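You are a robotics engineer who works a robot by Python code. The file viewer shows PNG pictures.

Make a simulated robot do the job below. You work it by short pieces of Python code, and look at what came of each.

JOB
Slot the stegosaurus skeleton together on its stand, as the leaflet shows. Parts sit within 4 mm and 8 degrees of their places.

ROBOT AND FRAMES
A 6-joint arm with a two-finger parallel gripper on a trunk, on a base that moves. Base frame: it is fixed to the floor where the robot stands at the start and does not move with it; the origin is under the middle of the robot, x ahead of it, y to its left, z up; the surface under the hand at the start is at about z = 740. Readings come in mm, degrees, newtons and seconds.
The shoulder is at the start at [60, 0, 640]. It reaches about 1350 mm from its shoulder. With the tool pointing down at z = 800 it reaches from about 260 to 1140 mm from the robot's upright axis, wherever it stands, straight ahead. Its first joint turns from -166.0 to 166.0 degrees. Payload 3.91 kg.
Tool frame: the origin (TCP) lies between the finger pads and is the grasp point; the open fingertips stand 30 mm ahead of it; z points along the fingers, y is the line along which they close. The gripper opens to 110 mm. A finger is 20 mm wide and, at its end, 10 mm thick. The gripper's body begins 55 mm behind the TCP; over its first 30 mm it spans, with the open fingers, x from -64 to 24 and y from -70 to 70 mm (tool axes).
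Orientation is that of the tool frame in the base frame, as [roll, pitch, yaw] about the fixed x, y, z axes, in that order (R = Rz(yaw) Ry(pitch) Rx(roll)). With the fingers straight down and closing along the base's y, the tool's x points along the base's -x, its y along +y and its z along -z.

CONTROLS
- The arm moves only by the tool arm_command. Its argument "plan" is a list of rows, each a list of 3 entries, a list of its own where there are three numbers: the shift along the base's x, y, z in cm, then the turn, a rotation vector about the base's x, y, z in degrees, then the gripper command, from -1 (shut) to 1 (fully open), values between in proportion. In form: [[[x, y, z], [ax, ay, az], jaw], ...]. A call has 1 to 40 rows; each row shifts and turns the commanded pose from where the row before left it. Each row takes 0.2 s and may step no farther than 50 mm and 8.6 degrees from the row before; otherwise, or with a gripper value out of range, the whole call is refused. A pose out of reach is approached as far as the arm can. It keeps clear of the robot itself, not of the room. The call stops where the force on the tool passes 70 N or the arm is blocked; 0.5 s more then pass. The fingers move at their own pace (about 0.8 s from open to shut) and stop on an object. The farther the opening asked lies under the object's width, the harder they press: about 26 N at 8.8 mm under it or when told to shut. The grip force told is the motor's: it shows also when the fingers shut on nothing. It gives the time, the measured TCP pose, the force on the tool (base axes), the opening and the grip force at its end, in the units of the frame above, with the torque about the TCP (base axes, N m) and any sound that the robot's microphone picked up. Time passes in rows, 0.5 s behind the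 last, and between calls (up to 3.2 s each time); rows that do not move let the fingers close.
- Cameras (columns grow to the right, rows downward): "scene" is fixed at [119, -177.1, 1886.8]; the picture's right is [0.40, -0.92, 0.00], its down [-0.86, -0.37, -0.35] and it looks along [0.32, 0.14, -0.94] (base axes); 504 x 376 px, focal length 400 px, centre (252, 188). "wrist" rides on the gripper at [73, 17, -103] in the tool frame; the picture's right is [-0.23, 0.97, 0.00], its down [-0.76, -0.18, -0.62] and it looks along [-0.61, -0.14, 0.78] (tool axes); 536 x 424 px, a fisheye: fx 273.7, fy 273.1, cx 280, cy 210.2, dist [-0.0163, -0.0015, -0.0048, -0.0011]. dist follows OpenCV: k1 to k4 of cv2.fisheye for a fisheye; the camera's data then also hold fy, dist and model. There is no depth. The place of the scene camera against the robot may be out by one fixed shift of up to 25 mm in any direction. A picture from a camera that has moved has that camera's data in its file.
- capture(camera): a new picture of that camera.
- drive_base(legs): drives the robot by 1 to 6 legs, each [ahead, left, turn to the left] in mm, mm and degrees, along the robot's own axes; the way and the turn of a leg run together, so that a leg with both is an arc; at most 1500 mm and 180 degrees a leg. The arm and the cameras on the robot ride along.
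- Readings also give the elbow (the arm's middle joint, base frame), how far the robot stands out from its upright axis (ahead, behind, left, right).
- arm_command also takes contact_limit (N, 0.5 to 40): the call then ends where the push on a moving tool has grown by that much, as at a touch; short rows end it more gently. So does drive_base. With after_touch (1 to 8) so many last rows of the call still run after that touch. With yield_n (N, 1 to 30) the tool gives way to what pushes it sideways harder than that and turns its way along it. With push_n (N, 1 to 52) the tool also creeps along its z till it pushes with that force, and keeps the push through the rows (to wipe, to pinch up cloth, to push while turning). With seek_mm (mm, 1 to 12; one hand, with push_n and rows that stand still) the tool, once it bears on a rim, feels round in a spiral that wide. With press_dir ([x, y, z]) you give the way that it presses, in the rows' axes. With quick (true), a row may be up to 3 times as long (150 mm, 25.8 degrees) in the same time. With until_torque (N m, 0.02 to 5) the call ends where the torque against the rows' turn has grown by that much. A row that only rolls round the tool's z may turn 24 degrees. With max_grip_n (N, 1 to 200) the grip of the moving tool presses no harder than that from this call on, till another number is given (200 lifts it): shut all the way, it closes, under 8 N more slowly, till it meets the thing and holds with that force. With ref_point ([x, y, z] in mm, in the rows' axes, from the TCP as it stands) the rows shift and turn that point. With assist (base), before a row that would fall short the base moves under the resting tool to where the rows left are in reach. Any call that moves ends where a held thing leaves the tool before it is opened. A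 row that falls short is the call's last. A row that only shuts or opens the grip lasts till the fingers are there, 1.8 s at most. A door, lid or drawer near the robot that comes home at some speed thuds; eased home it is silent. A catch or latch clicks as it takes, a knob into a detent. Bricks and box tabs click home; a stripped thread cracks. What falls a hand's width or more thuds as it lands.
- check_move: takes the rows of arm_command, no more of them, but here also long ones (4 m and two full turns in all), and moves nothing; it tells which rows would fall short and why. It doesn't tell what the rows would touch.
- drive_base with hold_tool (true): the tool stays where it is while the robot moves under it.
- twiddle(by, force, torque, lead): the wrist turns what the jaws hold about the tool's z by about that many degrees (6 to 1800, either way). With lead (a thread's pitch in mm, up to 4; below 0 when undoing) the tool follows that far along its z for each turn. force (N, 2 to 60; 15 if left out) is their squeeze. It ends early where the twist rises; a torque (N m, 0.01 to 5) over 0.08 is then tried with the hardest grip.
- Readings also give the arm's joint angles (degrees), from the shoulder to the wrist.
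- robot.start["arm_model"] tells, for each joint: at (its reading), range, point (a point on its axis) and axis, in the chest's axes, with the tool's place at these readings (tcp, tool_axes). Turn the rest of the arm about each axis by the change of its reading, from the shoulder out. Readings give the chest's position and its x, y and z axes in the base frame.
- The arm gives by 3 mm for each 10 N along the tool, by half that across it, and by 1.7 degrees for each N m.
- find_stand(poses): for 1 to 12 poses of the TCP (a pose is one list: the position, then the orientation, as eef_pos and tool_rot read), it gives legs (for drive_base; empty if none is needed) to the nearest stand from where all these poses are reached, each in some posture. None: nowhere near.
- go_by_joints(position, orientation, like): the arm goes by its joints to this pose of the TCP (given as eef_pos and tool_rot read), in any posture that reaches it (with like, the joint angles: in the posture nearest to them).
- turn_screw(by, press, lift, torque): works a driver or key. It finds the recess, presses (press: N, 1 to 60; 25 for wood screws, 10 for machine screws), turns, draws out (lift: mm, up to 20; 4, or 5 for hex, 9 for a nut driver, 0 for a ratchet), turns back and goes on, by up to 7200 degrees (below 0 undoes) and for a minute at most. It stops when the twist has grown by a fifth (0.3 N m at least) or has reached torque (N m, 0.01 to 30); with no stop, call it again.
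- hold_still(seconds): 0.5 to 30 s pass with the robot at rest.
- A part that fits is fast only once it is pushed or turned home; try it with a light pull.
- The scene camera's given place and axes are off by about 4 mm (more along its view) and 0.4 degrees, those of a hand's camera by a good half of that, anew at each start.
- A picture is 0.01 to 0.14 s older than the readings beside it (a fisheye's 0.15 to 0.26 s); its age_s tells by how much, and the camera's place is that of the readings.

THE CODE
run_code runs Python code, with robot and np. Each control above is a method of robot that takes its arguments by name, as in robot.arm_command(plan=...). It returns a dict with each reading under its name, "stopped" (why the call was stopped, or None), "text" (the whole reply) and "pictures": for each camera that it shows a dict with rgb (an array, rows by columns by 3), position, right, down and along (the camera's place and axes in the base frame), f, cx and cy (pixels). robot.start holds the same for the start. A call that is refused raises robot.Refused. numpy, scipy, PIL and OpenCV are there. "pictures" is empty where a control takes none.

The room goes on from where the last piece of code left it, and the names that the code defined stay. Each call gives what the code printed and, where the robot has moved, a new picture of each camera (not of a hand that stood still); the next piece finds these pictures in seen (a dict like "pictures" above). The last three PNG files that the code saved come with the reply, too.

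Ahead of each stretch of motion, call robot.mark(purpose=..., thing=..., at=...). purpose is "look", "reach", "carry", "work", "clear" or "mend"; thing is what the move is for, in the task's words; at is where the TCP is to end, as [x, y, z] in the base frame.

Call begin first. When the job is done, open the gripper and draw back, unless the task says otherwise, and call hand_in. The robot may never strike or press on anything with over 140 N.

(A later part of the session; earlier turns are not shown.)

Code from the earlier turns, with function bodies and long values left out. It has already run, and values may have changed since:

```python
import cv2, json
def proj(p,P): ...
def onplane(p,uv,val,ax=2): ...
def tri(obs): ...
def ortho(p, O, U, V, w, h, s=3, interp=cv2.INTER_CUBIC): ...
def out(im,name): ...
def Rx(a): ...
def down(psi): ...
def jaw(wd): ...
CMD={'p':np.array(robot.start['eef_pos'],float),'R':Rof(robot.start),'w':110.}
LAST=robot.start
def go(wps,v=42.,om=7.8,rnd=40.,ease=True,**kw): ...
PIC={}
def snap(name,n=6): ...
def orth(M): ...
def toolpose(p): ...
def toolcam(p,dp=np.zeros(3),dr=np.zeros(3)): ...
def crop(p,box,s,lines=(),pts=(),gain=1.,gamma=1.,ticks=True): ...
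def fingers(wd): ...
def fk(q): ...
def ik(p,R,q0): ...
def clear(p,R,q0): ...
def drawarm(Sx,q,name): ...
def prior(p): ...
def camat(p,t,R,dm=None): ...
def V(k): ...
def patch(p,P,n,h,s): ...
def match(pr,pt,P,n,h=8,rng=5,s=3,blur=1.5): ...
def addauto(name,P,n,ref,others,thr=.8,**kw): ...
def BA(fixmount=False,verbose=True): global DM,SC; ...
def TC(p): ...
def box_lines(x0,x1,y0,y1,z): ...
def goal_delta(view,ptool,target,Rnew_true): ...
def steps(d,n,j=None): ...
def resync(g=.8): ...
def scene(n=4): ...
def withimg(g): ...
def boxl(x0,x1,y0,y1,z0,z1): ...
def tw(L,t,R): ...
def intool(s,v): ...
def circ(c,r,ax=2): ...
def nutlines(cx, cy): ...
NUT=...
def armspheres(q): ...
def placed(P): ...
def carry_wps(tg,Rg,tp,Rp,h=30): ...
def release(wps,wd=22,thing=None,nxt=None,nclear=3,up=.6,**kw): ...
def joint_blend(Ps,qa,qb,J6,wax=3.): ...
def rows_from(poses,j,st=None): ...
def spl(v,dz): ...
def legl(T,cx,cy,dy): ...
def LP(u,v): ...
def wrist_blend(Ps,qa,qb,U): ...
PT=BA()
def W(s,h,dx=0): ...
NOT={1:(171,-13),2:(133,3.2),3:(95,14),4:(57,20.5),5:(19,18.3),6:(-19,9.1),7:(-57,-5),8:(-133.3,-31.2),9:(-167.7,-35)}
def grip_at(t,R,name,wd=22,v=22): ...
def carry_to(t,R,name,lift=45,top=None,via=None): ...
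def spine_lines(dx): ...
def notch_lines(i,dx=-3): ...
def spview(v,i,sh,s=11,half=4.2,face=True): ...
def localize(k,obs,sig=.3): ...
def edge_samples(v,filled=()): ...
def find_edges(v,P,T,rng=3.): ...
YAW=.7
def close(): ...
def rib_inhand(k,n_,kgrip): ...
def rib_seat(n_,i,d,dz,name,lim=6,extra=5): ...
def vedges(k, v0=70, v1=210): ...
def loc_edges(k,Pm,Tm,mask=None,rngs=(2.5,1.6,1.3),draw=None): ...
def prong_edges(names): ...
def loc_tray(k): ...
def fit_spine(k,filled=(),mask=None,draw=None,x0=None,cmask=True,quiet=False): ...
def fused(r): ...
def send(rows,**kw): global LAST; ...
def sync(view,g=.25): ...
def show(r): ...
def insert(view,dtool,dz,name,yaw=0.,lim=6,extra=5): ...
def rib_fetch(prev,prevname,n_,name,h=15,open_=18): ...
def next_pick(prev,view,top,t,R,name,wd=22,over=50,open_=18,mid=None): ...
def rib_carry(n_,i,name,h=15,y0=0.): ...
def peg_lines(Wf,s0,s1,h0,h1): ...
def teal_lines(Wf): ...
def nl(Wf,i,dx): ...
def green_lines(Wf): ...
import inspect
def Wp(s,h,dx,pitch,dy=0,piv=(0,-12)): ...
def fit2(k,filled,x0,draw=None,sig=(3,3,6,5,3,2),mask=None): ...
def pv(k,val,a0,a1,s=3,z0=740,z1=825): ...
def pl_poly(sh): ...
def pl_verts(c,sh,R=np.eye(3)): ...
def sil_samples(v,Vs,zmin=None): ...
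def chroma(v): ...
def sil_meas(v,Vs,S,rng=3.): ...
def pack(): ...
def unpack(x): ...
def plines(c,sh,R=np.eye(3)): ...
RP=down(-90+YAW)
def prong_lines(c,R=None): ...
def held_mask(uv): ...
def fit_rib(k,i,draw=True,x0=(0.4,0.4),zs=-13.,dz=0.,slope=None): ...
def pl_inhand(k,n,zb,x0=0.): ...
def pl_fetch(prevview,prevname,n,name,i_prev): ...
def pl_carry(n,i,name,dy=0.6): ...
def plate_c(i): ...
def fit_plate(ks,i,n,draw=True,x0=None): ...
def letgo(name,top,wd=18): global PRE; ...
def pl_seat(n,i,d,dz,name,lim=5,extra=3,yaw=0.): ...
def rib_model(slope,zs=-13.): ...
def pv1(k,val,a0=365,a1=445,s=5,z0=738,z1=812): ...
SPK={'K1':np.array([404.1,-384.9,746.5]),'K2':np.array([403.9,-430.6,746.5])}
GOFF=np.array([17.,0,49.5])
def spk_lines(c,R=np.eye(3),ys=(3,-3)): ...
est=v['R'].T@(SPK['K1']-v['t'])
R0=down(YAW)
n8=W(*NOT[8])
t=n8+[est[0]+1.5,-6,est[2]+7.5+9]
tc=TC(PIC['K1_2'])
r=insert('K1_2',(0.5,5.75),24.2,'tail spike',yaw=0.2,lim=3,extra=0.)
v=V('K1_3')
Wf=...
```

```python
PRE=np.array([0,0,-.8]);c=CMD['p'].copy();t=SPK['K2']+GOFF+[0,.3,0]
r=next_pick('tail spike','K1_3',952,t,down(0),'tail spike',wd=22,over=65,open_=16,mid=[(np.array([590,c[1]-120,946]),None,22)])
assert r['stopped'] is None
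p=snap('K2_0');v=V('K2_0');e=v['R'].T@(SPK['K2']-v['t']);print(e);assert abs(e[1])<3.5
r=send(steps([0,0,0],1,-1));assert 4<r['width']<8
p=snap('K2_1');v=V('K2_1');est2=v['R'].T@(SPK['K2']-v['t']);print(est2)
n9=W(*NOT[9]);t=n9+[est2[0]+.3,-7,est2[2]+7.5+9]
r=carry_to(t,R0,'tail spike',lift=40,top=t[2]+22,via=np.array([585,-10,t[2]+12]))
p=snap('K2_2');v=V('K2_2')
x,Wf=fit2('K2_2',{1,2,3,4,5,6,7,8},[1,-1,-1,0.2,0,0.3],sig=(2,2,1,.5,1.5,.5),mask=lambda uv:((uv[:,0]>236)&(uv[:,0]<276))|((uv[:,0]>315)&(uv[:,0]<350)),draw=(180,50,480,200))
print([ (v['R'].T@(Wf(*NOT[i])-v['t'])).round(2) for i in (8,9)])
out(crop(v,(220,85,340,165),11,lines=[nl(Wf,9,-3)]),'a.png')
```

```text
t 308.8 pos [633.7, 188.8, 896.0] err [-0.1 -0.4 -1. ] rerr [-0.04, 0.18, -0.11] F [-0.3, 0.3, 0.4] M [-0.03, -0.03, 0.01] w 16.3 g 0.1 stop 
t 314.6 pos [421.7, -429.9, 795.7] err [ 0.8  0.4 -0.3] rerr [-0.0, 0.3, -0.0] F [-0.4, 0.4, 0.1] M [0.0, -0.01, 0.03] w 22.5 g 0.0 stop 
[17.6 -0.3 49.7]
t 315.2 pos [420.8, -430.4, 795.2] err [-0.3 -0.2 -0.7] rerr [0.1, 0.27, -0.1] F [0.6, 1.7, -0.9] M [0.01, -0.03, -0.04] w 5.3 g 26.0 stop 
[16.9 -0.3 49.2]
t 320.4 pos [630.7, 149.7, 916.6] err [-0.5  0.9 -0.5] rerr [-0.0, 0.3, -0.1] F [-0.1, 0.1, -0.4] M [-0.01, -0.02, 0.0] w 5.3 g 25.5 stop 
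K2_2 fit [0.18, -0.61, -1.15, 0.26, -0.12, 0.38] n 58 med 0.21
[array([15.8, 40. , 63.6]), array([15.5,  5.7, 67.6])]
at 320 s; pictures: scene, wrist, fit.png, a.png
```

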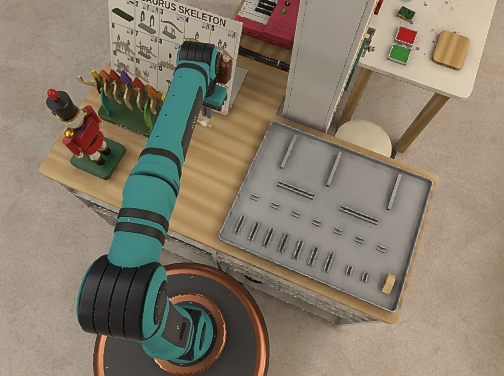

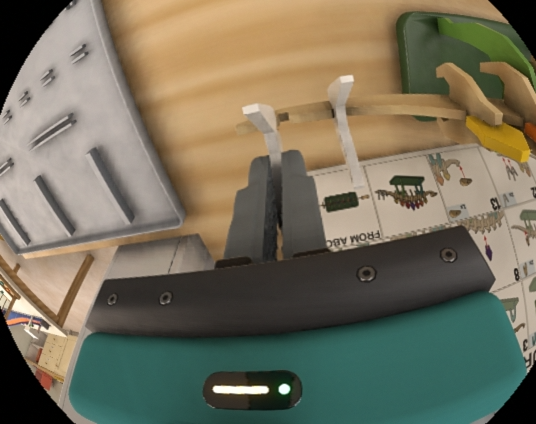

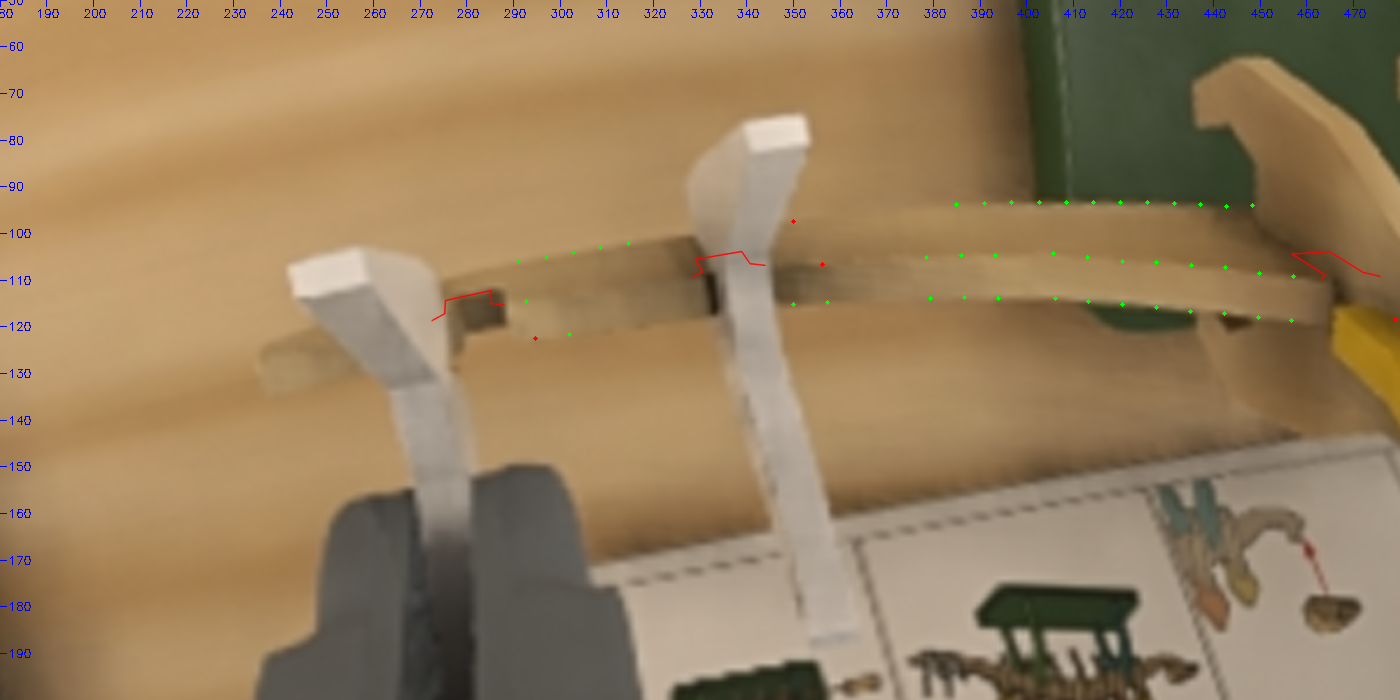

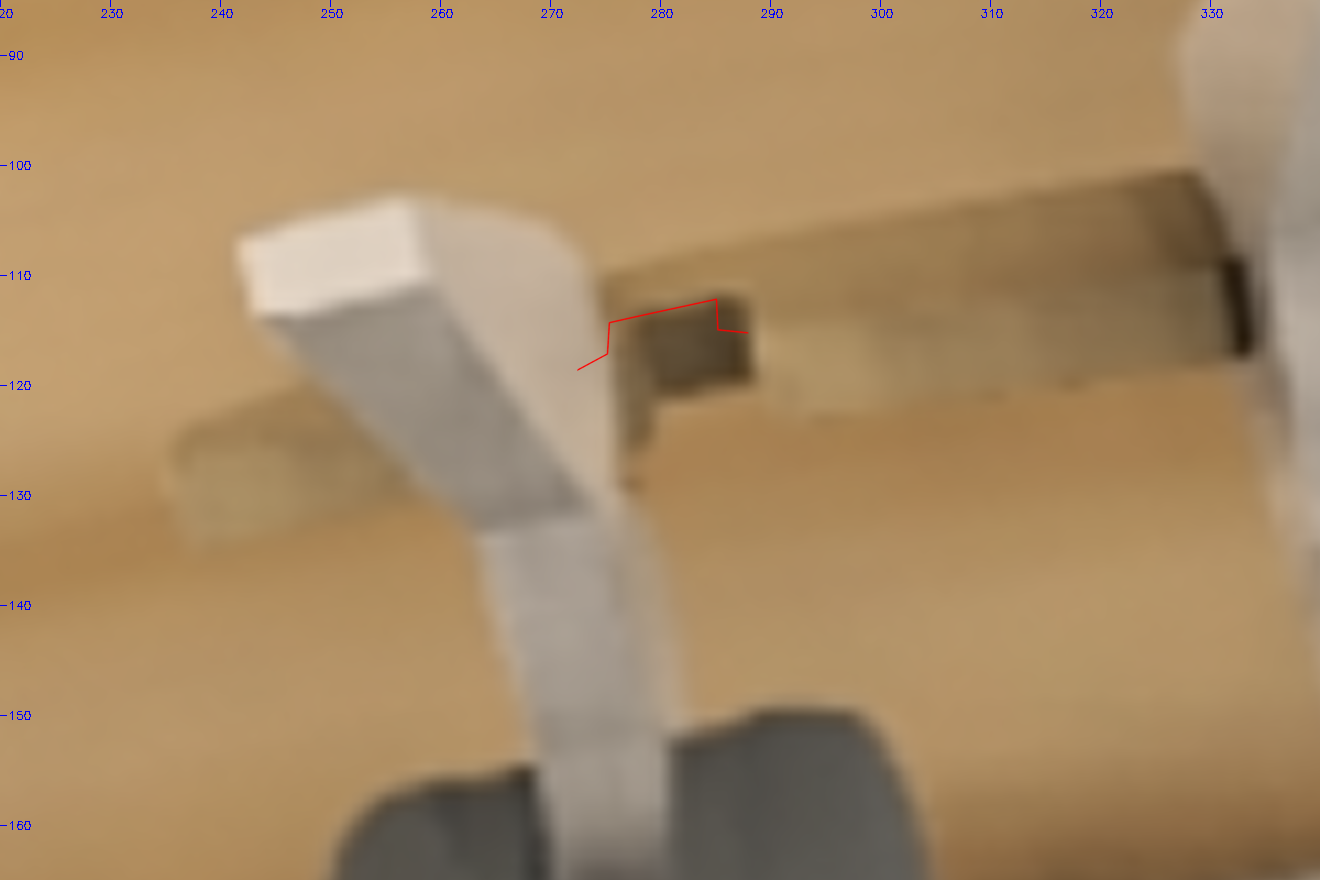

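```python
tc=TC(PIC['K2_2'])
nt=onplane(tc,[(283.4,116.6)],66.9)[0]
cr=onplane(tc,[(263.2,133.5),(274,131.8)],49.2-22).mean(0);cr1=onplane(tc,[(262.6,131),(273.6,129.3)],49.9-22).mean(0)
tp=onplane(tc,[(241.5,106.6),(257.3,102.9),(259.2,110.8),(243.3,114)],49.2-54.3).mean(0);tp1=onplane(tc,[(240.3,103.8),(255.2,100.1),(257,108.2),(242,111.9)],49.9-54.3).mean(0)
xh=18.1+.5*(cr[0]-cr1[0])+.5*(tp[0]-tp1[0]);print(nt,cr,cr1,tp,tp1,xh)
d=(nt[0]-xh,nt[1]-.35+.25);dz=66.9-(49.2-8)-.9;print(d,dz)
assert abs(d[0])<2 and 5<d[1]<9
r=insert('K2_2',d,dz,'tail spike',yaw=0.1,lim=3,extra=0.)
p=snap('K2_3');v=V('K2_3')
x,Wf=fit2('K2_3',{1,2,3,4,5,6,7,8,9},[1,0,-1,0.2,0,0.3],sig=(2,2,1,2,1.5,.5),mask=lambda uv:((uv[:,0]>236)&(uv[:,0]<280))|((uv[:,0]>315)&(uv[:,0]<350)),draw=(180,50,480,200))
print([ (v['R'].T@(Wf(*NOT[i])-v['t'])).round(2) for i in (8,9)])
out(crop(v,(210,85,350,165),10),'a.png')
```

```text
[16.   7.1 66.9] [22.6  0.4 27.2] [23.8  0.4 27.9] [46.3  0.6 -5.1] [47.3  0.1 -4.4] 17.0622994695996
(np.float64(-1.0888159647683793), np.float64(7.040713851163414)) 24.800000000000004
t 322.7 pos [633.4, 156.5, 891.5] err [ 1.3 -0.4 -0.7] rerr [0.0, 0.18, -0.17] F [0.2, 0.4, -0.5] M [0.0, 0.02, -0.01] w 5.3 g 26.1 stop 
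went down 25.5 of 24.8 lateral [1.  7.8]
K2_3 fit [1.48, 0.81, -0.99, 0.38, -0.26, 0.42] n 58 med 0.17
[array([16.9, 34.6, 38.9]), array([16.5,  0.3, 42.9])]
at 323 s; pictures: scene, wrist, fit.png, a.png
```

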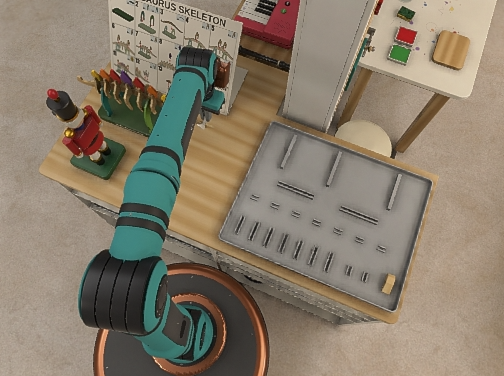

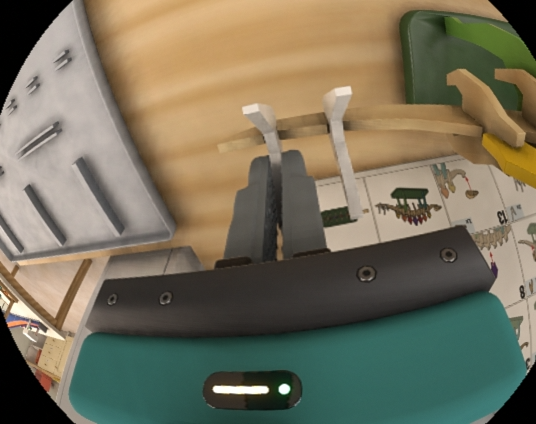

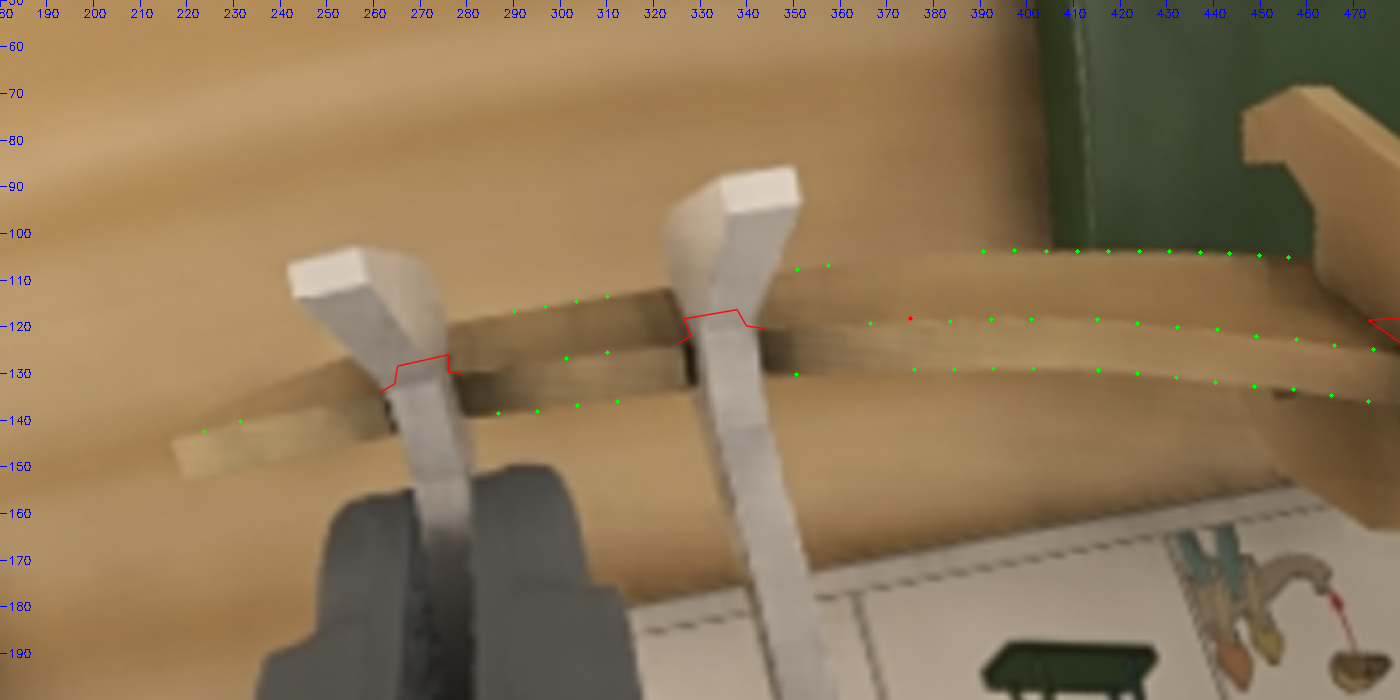

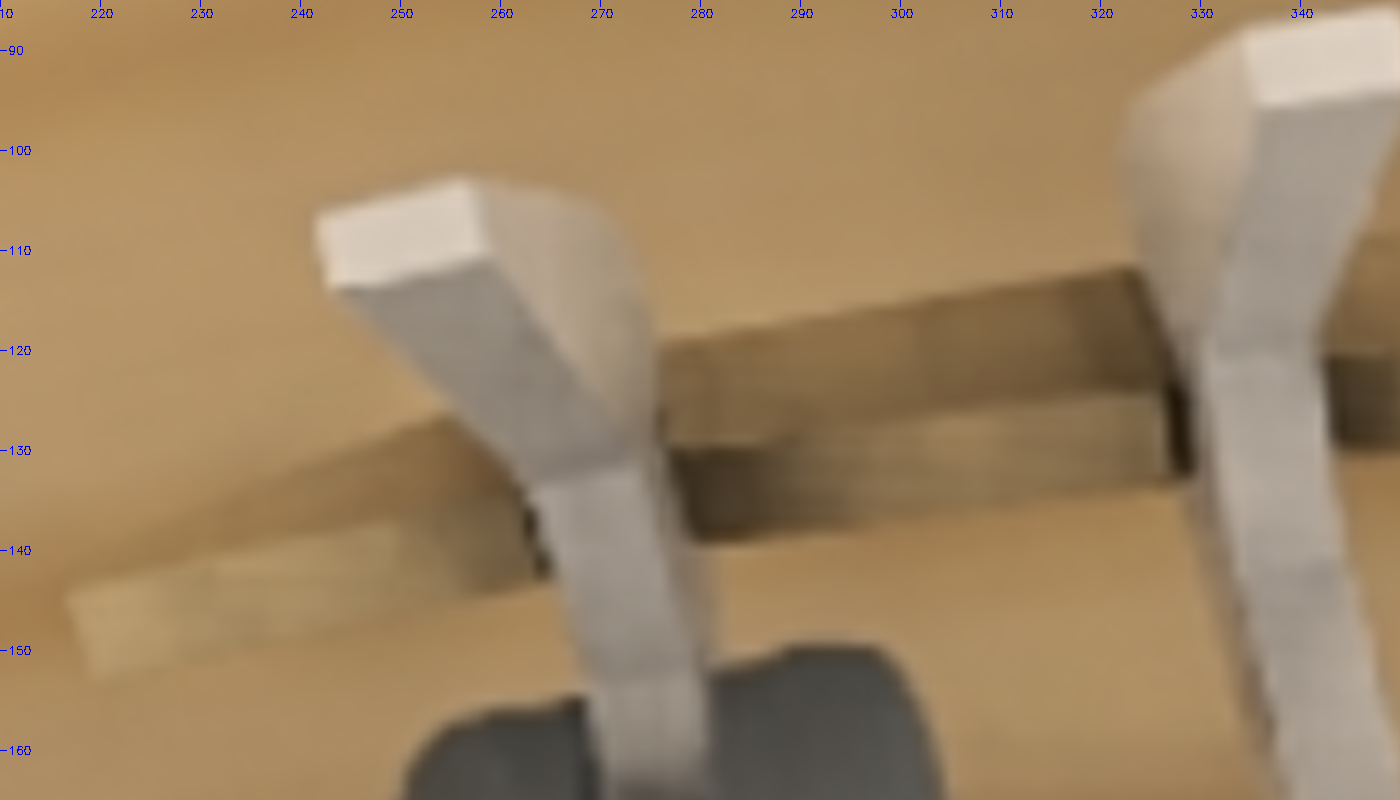

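```python
ims=[]
for k in ['K1_1','K2_0','K2_1']:
    v=V(k);q=proj(v,np.array([408,-490,760.]));print(k,q,v['position'])
    ims.append(crop(v,(int(q[0])-42,int(q[1])-55,int(q[0])+42,int(q[1])+55),6.3))
out(np.hstack(ims),'a.png')
out(np.hstack([crop(V('K2_2'),(370,140,490,230),6.5),crop(V('K1_2'),(340,140,460,230),6.5)]),'b.png')
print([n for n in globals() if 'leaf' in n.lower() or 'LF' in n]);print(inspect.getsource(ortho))
```

```text
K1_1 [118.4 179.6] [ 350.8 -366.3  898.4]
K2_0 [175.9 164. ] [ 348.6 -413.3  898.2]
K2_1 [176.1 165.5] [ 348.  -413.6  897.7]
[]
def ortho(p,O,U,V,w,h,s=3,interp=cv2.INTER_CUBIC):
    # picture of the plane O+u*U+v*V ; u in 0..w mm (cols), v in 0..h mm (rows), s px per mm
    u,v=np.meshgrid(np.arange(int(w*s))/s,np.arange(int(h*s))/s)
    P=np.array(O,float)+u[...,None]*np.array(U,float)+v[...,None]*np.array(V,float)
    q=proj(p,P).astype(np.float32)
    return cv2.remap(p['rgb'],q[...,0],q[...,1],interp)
at 323 s; pictures: a.png, b.png
```

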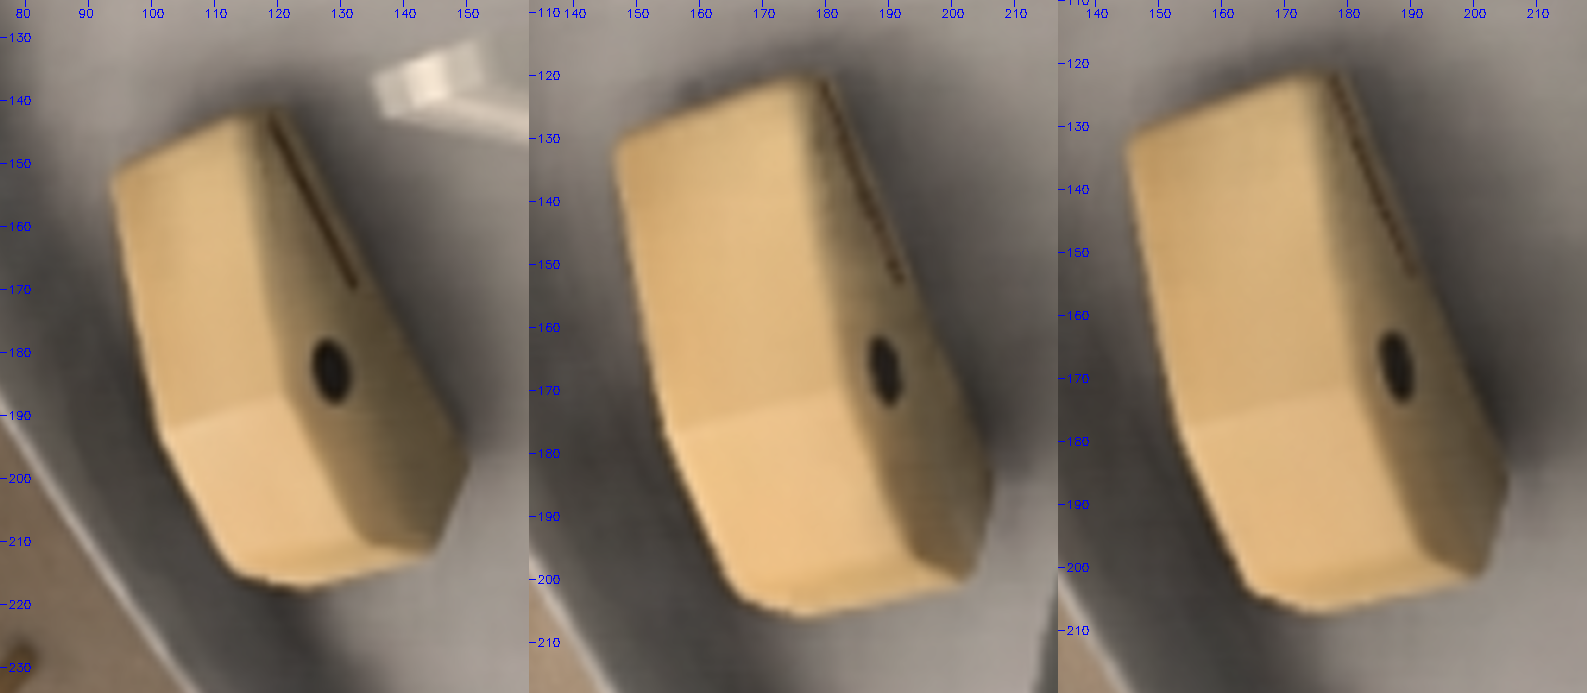

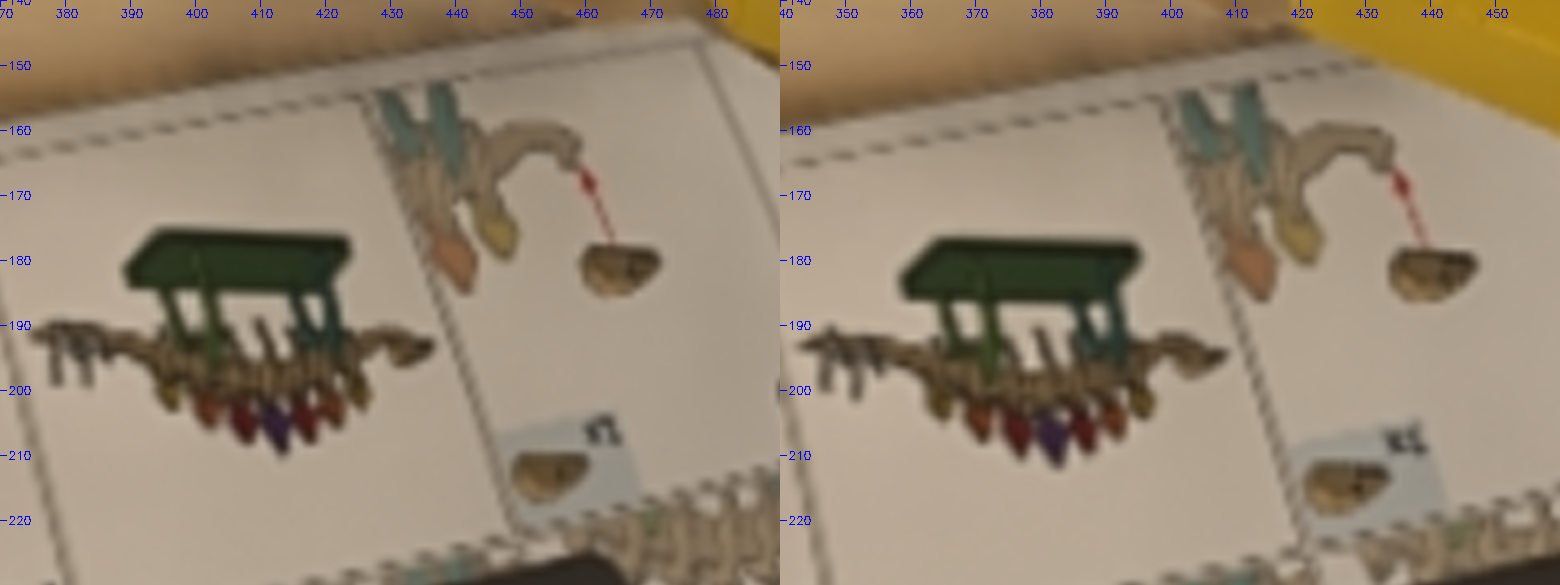

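```python
out(np.hstack([crop(V('O2_3'),(350,0,470,130),6),crop(V('Y1_3'),(360,150,480,280),6)]),'a.png')
out(np.hstack([PIC[k]['rgb'] for k in ['sp4','sp7','spfree']]),'b.png')
print([n for n in PT][:60])
```

```text
['NR', 'FR', 'NL', 'FL', 'tfar', 'tnear', '4', '9', 'sp0', 'sp1', 'sp2', 'sp3', 'sp4', 'sp5', 'sp6', 'ri0', 'ri1', 'sc0', 'sc1', 'sc2', 'L0', 'L1', 'L2', 'L3', 'L4', 'L5', 'L6', 'L8', 'L10', 'L11', 'L12', 'L13', 'L14', 'L15', 'L16', 'L17', 'L18', 'L19', 'L20', 'L21', 'L22', 'L23', 'L24', 'sc3', 'sq0', 'sq1', 'sq2', 'sq3', 'ribA0', 'ribA1', 'ribB0', 'ribB1', 'ribC0', 'ribC1', 'ribD0', 'ribD1', 'ribE0', 'ribE1', 'ribF0', 'ribF1']
at 323 s; pictures: a.png, b.png
```

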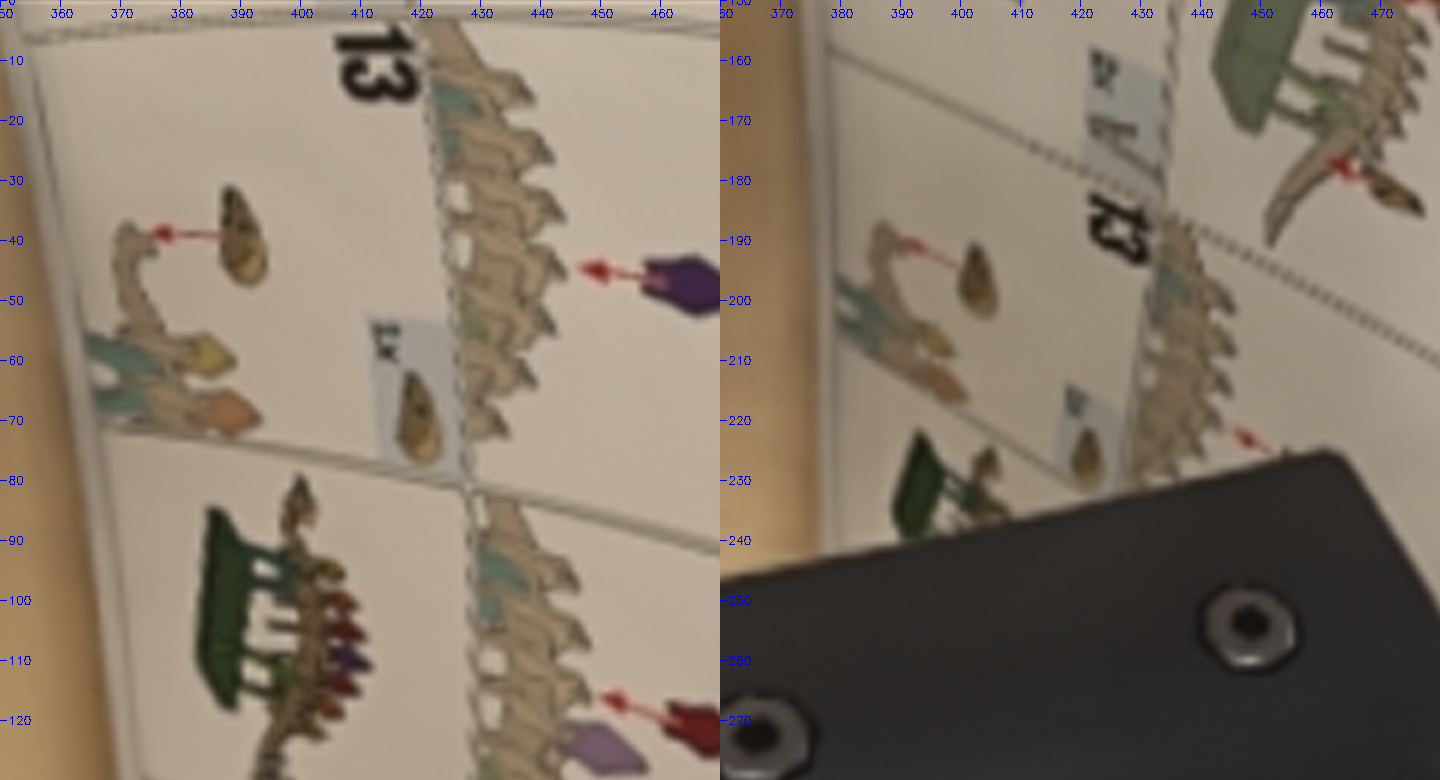

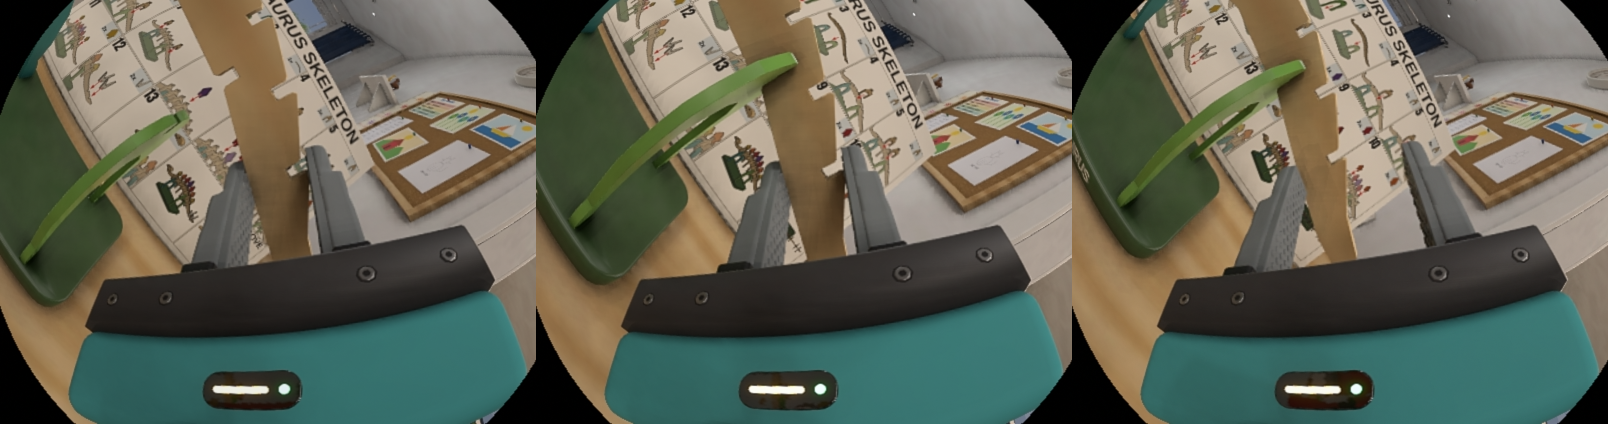

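```python
A_=tri([(V('K2_2'),(460.3,168.3)),(V('K1_2'),(435.6,168.5)),(V('O2_3'),(377.7,38.9)),(V('Y1_3'),(392.5,190.7))]);print(A_)
B_=tri([(V('K2_2'),(454,213)),(V('K1_2'),(426.5,214.8)),(V('O2_3'),(419.8,70)),(V('Y1_3'),(421.2,226.5))]);print(B_)
C_=tri([(V('K2_2'),(412.5,206)),(V('K1_2'),(381.8,207.5)),(V('O2_3'),(408,110))]);print(C_)
nrm=np.cross(B_[0]-A_[0],C_[0]-A_[0]);nrm/=np.linalg.norm(nrm);print(nrm)
```

```text
(array([733.1, 350.7, 773.1]), [array([-0.4,  0.5]), array([ 0.5, -0.4]), array([-0.4,  0.2]), array([ 0.3, -0.1])])
(array([760.2, 320.8, 818. ]), [array([-0.4,  0.5]), array([ 0.7, -0.8]), array([-0.2,  0.6]), array([ 0.4, -0.1])])
(array([752.4, 272.2, 802. ]), [array([-0.6,  0.5]), array([ 0.8, -0.7]), array([0.2, 0.2])])
[ 0.9  0.  -0.5]
at 323 s; pictures: none, as the robot has not moved
```

```python
Lu=np.cross(nrm,[0,0,1.]);Lu/=np.linalg.norm(Lu);Lu*=-np.sign(Lu[1]);Lv=np.cross(nrm,Lu);Lv*=-np.sign(Lv[2]);print(Lu,Lv)
S_=12;w_,h_=66,62
O_=A_[0]-Lu*22-Lv*42
def rect(k,O=O_,w=w_,h=h_,s=S_,H=None):
    v=V(k);u,vv=np.meshgrid(np.arange(int(w*s))/s,np.arange(int(h*s))/s)
    if H is not None:
        pp=np.stack([u*s,vv*s,np.ones_like(u)],-1)@H.T;u,vv=pp[...,0]/s,pp[...,1]/s
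    q=proj(v,O+u[...,None]*Lu+vv[...,None]*Lv).astype(np.float32)
    return cv2.remap(v['f32'].astype(np.float32),q[...,0],q[...,1],cv2.INTER_LANCZOS4),q
ref=rect('O2_3')[0];refg=cv2.GaussianBlur(ref.mean(2),(0,0),5);good=[]
for k in PIC:
    v=V(k)
    if v['position'][1]<100: continue
    im,q=rect(k)
    if q[...,0].min()<0 or q[...,0].max()>535 or q[...,1].min()<0: continue
    g=cv2.GaussianBlur(im.mean(2),(0,0),5);Hm=np.eye(2,3,dtype=np.float32)
    try: cc,Hm=cv2.findTransformECC(refg,g,Hm,cv2.MOTION_AFFINE,(3,80,1e-5),None,5)
    except Exception as e: continue
    res_=abs(np.linalg.det(np.array([q[300,301]-q[300,300],q[301,300]-q[300,300]])))**.5*S_
    if cc>.9: good.append((k,cc,Hm,res_))
print([(k,round(cc,3),round(float(r),2)) for k,cc,H,r in good])
acc=0;ws=0;STK=[]
for k,cc,H,r in good:
    if cc<.96: continue
    im,q=rect(k,H=H);im=im/np.median(im,axis=(0,1))*200;acc=acc+im*r**4;ws+=r**4;STK.append((k,H))
avg=acc/ws
sh=avg+1.6*(avg-cv2.GaussianBlur(avg,(0,0),11))
out(np.hstack([np.clip(avg,0,255),np.clip(sh,0,255)]).astype(np.uint8),'a.png')
```

```text
[ 0. -1.  0.] [-0.5 -0.  -0.9]
[('teal3', 0.973, 0.71), ('E2', 0.937, 0.76), ('P2', 0.988, 0.67), ('P3', 0.986, 0.71), ('R1_2', 0.983, 0.63), ('R1_3', 0.984, 0.68), ('R2_2', 0.99, 0.7), ('R2_3', 0.989, 0.76), ('O1_2', 0.976, 0.61), ('O1_3', 0.977, 0.65), ('O2_2', 0.989, 0.74), ('O2_3', 1.0, 0.8), ('Y1_2', 0.977, 0.58), ('Y1_3', 0.981, 0.6), ('K1_2', 0.983, 0.77), ('K2_2', 0.989, 0.72), ('K2_3', 0.988, 0.78)]
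at 323 s; pictures: a.png
```

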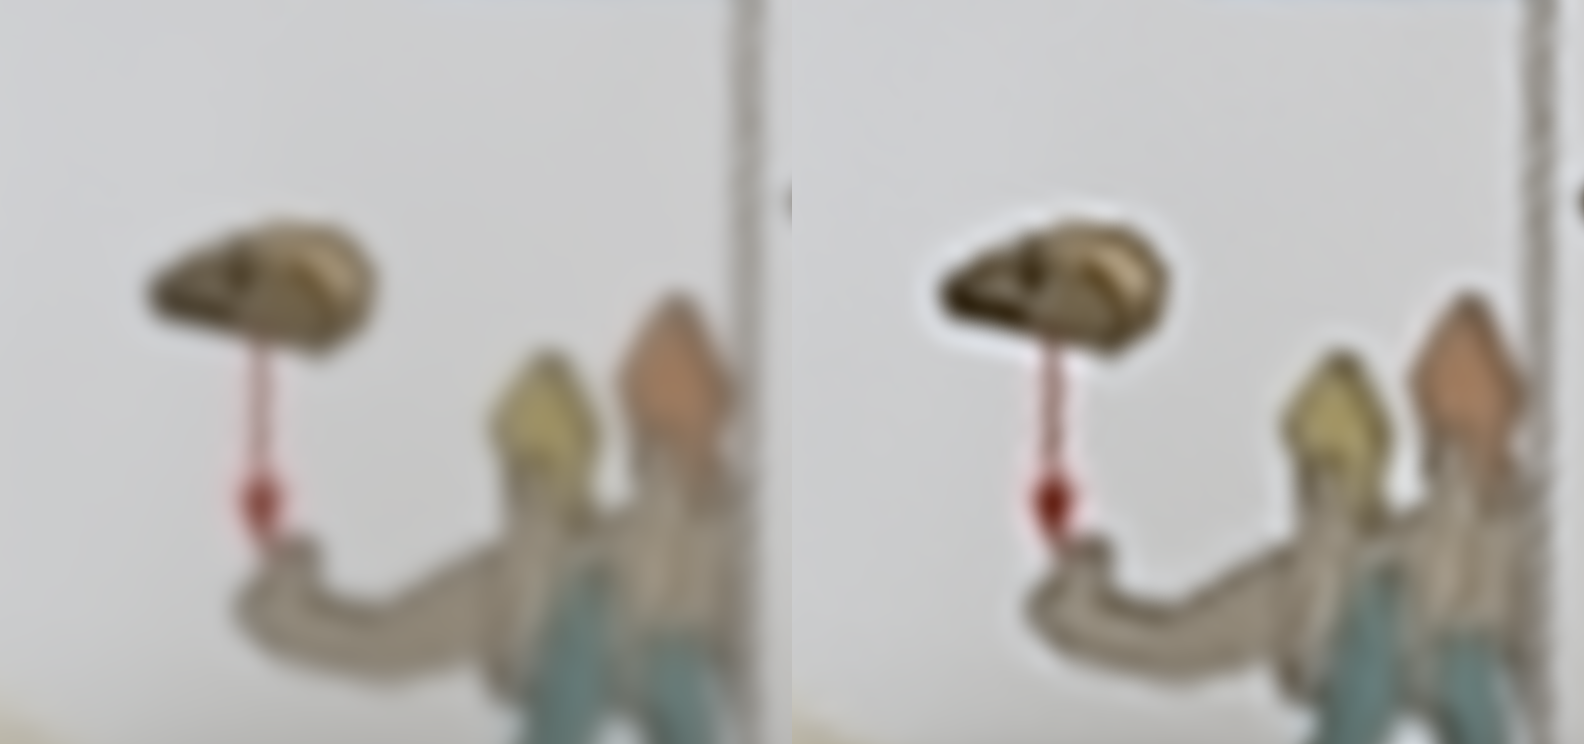

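```python
eye=tri([(V('K1_1'),(128.7,183.2)),(V('K2_1'),(187.8,168.2)),(V('K2_0'),(189.4,167)),(V('G1'),(107,193.5)),(V('F1'),(84,196.3))]);print(eye)
yf=eye[0][1]
ks=['F1','G1','K1_0','K1_1','K2_1','D1']
ims=[pv1(k,yf,370,445,7,738,790) for k in ks]
out(np.vstack([np.hstack(ims[:3]),np.hstack(ims[3:])]),'a.png')
```

```text
(array([ 410.8, -481.4,  762.8]), [array([-1.1, -0.7]), array([1. , 0.5]), array([-0.8,  0.1]), array([1.1, 0.1]), array([-0.4,  0. ])])
at 323 s; pictures: a.png
```

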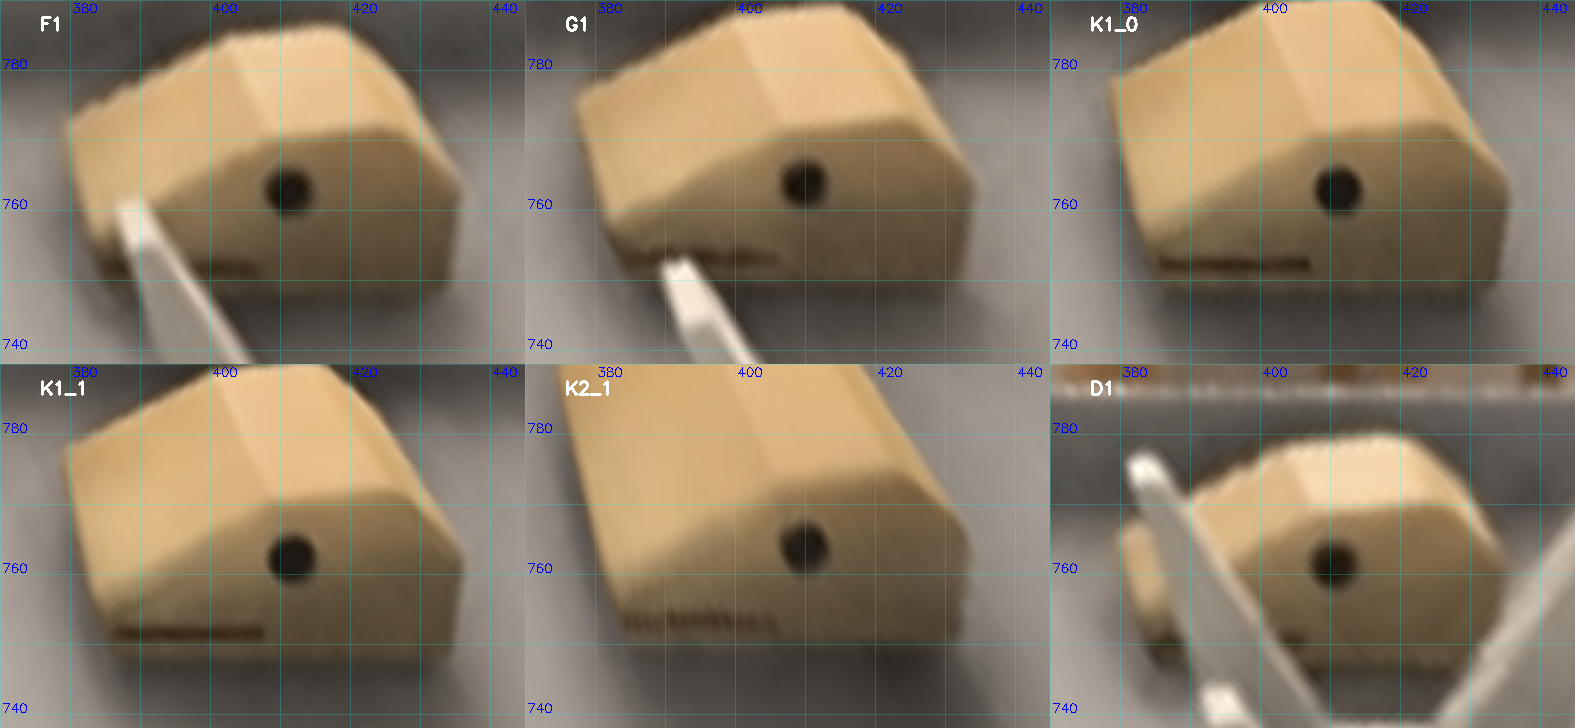

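```python
print(NUT)
q0=np.array(LAST['joint angles'],float);print(q0,LAST['elbow'],LAST['stands out'])
for tilt in (-30,-15,0,15,25,35):
    R_=Rx(-tilt)@RP
    for z in (885,930,1040):
        P_=np.array([609,570,855.])+R_@[0,0,-30]+[0,0,z-885]
        q,b=clear(P_,R_,q0);print(tilt,z,P_.round(),np.round(q),b)
```

```text
[((430, 412, 1000), 29), ((430, 412, 1016), 29), ((430, 412, 1032), 29), ((430, 412, 1048), 29), ((430, 412, 1064), 29), ((430, 412, 1080), 29), ((431, 412, 1113), 14), ((378, 412, 875), 12), ((378, 412, 895), 12), ((378, 412, 915), 12), ((378, 412, 935), 12), ((378, 412, 955), 12), ((378, 412, 975), 12), ((484, 412, 875), 12), ((484, 412, 895), 12), ((484, 412, 915), 12), ((484, 412, 935), 12), ((484, 412, 955), 12), ((484, 412, 975), 12), ((410, 412, 875), 28), ((410, 412, 895), 28), ((410, 412, 915), 28), ((410, 412, 935), 28), ((410, 412, 955), 28), ((410, 412, 975), 28), ((452, 412, 875), 28), ((452, 412, 895), 28), ((452, 412, 915), 28), ((452, 412, 935), 28), ((452, 412, 955), 28), ((452, 412, 975), 28), ((431, 412, 800), 40), ((431, 412, 830), 40), ((431, 412, 860), 40)]
[-15.3   1.1   0.  107.7   0.   71.2  14.6] [116.1, 15.6, 1232.3] [750.0, 305.0, 305.0, 305.0]
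-30 885 [609. 555. 881.] [-39.  13.   0.  97.  29.  53. 115.] {'fore': 24, 'wrist': 97, 'neck': 93, 'body': 89, 'cam': 179, 'copper': 73}
-30 930 [609. 555. 926.] [-39.  12.   0.  93.  27.  57. 117.] {'fore': 38, 'wrist': 107, 'neck': 106, 'body': 90, 'cam': 192, 'copper': 73}
-30 1040 [ 609.  555. 1036.] [-39.  11.   0.  83.  25.  67. 123.] {'fore': 89, 'wrist': 147, 'neck': 135, 'body': 112, 'cam': 214, 'copper': 108}
-15 885 [609. 562. 884.] [-43.  16.   0.  90.  12.  63. 128.] {'fore': 5, 'wrist': 127, 'neck': 121, 'body': 110, 'cam': 210, 'copper': 78}
-15 930 [609. 562. 929.] [-43.  16.   0.  87.  12.  68. 129.] {'fore': 23, 'wrist': 132, 'neck': 131, 'body': 113, 'cam': 221, 'copper': 81}
-15 1040 [ 609.  562. 1039.] [-43.  15.   0.  76.  11.  79. 131.] {'fore': 85, 'wrist': 177, 'neck': 155, 'body': 130, 'cam': 239, 'copper': 116}
0 885 [609. 570. 885.] [-46.  20.   0.  84.   0.  76. 135.] {'fore': -11, 'wrist': 163, 'neck': 148, 'body': 135, 'cam': 241, 'copper': 93}
0 930 [609. 570. 930.] [-46.  20.   0.  80.   0.  80. 135.] {'fore': 13, 'wrist': 169, 'neck': 158, 'body': 138, 'cam': 248, 'copper': 99}
0 1040 [ 609.  570. 1040.] [-46.  20.   0.  68.   0.  92. 135.] {'fore': 73, 'wrist': 212, 'neck': 178, 'body': 151, 'cam': 263, 'copper': 130}
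15 885 [609. 578. 884.] [-49.  25.   0.  78. -10.  89. 139.] {'fore': -24, 'wrist': 208, 'neck': 177, 'body': 159, 'cam': 270, 'copper': 114}
15 930 [609. 578. 929.] [-49.  25.   0.  74. -10.  93. 139.] {'fore': -2, 'wrist': 212, 'neck': 185, 'body': 161, 'cam': 273, 'copper': 125}
15 1040 [ 609.  578. 1039.] [-49.  25.   0.  61. -10. 105. 137.] {'fore': 47, 'wrist': 248, 'neck': 201, 'body': 172, 'cam': 285, 'copper': 150}
25 885 [609. 583. 882.] [-51.  28.   0.  74. -16.  97. 141.] {'fore': -28, 'wrist': 239, 'neck': 197, 'body': 174, 'cam': 286, 'copper': 132}
25 930 [609. 583. 927.] [-51.  28.   0.  70. -16. 101. 139.] {'fore': -12, 'wrist': 240, 'neck': 202, 'body': 175, 'cam': 286, 'copper': 144}
25 1040 [ 609.  583. 1037.] [-51.  29.   0.  58. -17. 113. 136.] {'fore': 28, 'wrist': 269, 'neck': 216, 'body': 186, 'cam': 298, 'copper': 166}
35 885 [609. 587. 880.] [-52.  32.   0.  71. -21. 105. 141.] {'fore': -23, 'wrist': 266, 'neck': 215, 'body': 189, 'cam': 298, 'copper': 152}
35 930 [609. 587. 925.] [-52.  31.   0.  67. -22. 109. 139.] {'fore': -16, 'wrist': 268, 'neck': 218, 'body': 189, 'cam': 298, 'copper': 163}
35 1040 [ 609.  587. 1035.] [-52.  32.   0.  55. -24. 120. 134.] {'fore': 14, 'wrist': 289, 'neck': 230, 'body': 199, 'cam': 309, 'copper': 182}
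at 323 s; pictures: none, as the robot has not moved
```

```python
NUT0=list(NUT)
def clear_b(p,R,b):
    global NUT
    b=np.array([b[0],b[1],0.]);NUT=[(tuple(np.array(a)-b),r) for a,r in NUT0]
    q,c=clear(np.array(p)-b,R,np.array([-30,10,0,95,0,75,120.]));NUT=NUT0;return q,c
for dy in (100,150,200,250,300,350):
    print(dy,[clear_b(P_,RP,(0,dy))[1]['fore'] for P_ in ([609,570,885],[609,540,930],[609,500,1000],[609,400,1040],[609,300,1040])])
s=scene()
L=[np.array([[x,-600,0],[x,700,0]]) for x in (305,)]+[(np.array([[330,-600,745],[330,700,745]]),(0,255,0))]
th=np.linspace(0,2*np.pi,40)
L+=[(np.stack([305*np.cos(th),yy+305*np.sin(th),0*th],1),(0,0,255)) for yy in (0,250)]
out(crop(s,(0,130,420,376),3.5,lines=L),'a.png')
out(crop(V('O2_3'),(0,80,230,424),4,ticks=False),'b.png')
```

```text
100 [-4, 20, 67, 119, 166]
150 [2, 22, 66, 114, 159]
200 [11, 26, 66, 108, 150]
250 [21, 31, 67, 103, 140]
300 [32, 38, 69, 98, 131]
350 [46, 47, 73, 95, 121]
at 323 s; pictures: a.png, b.png
```

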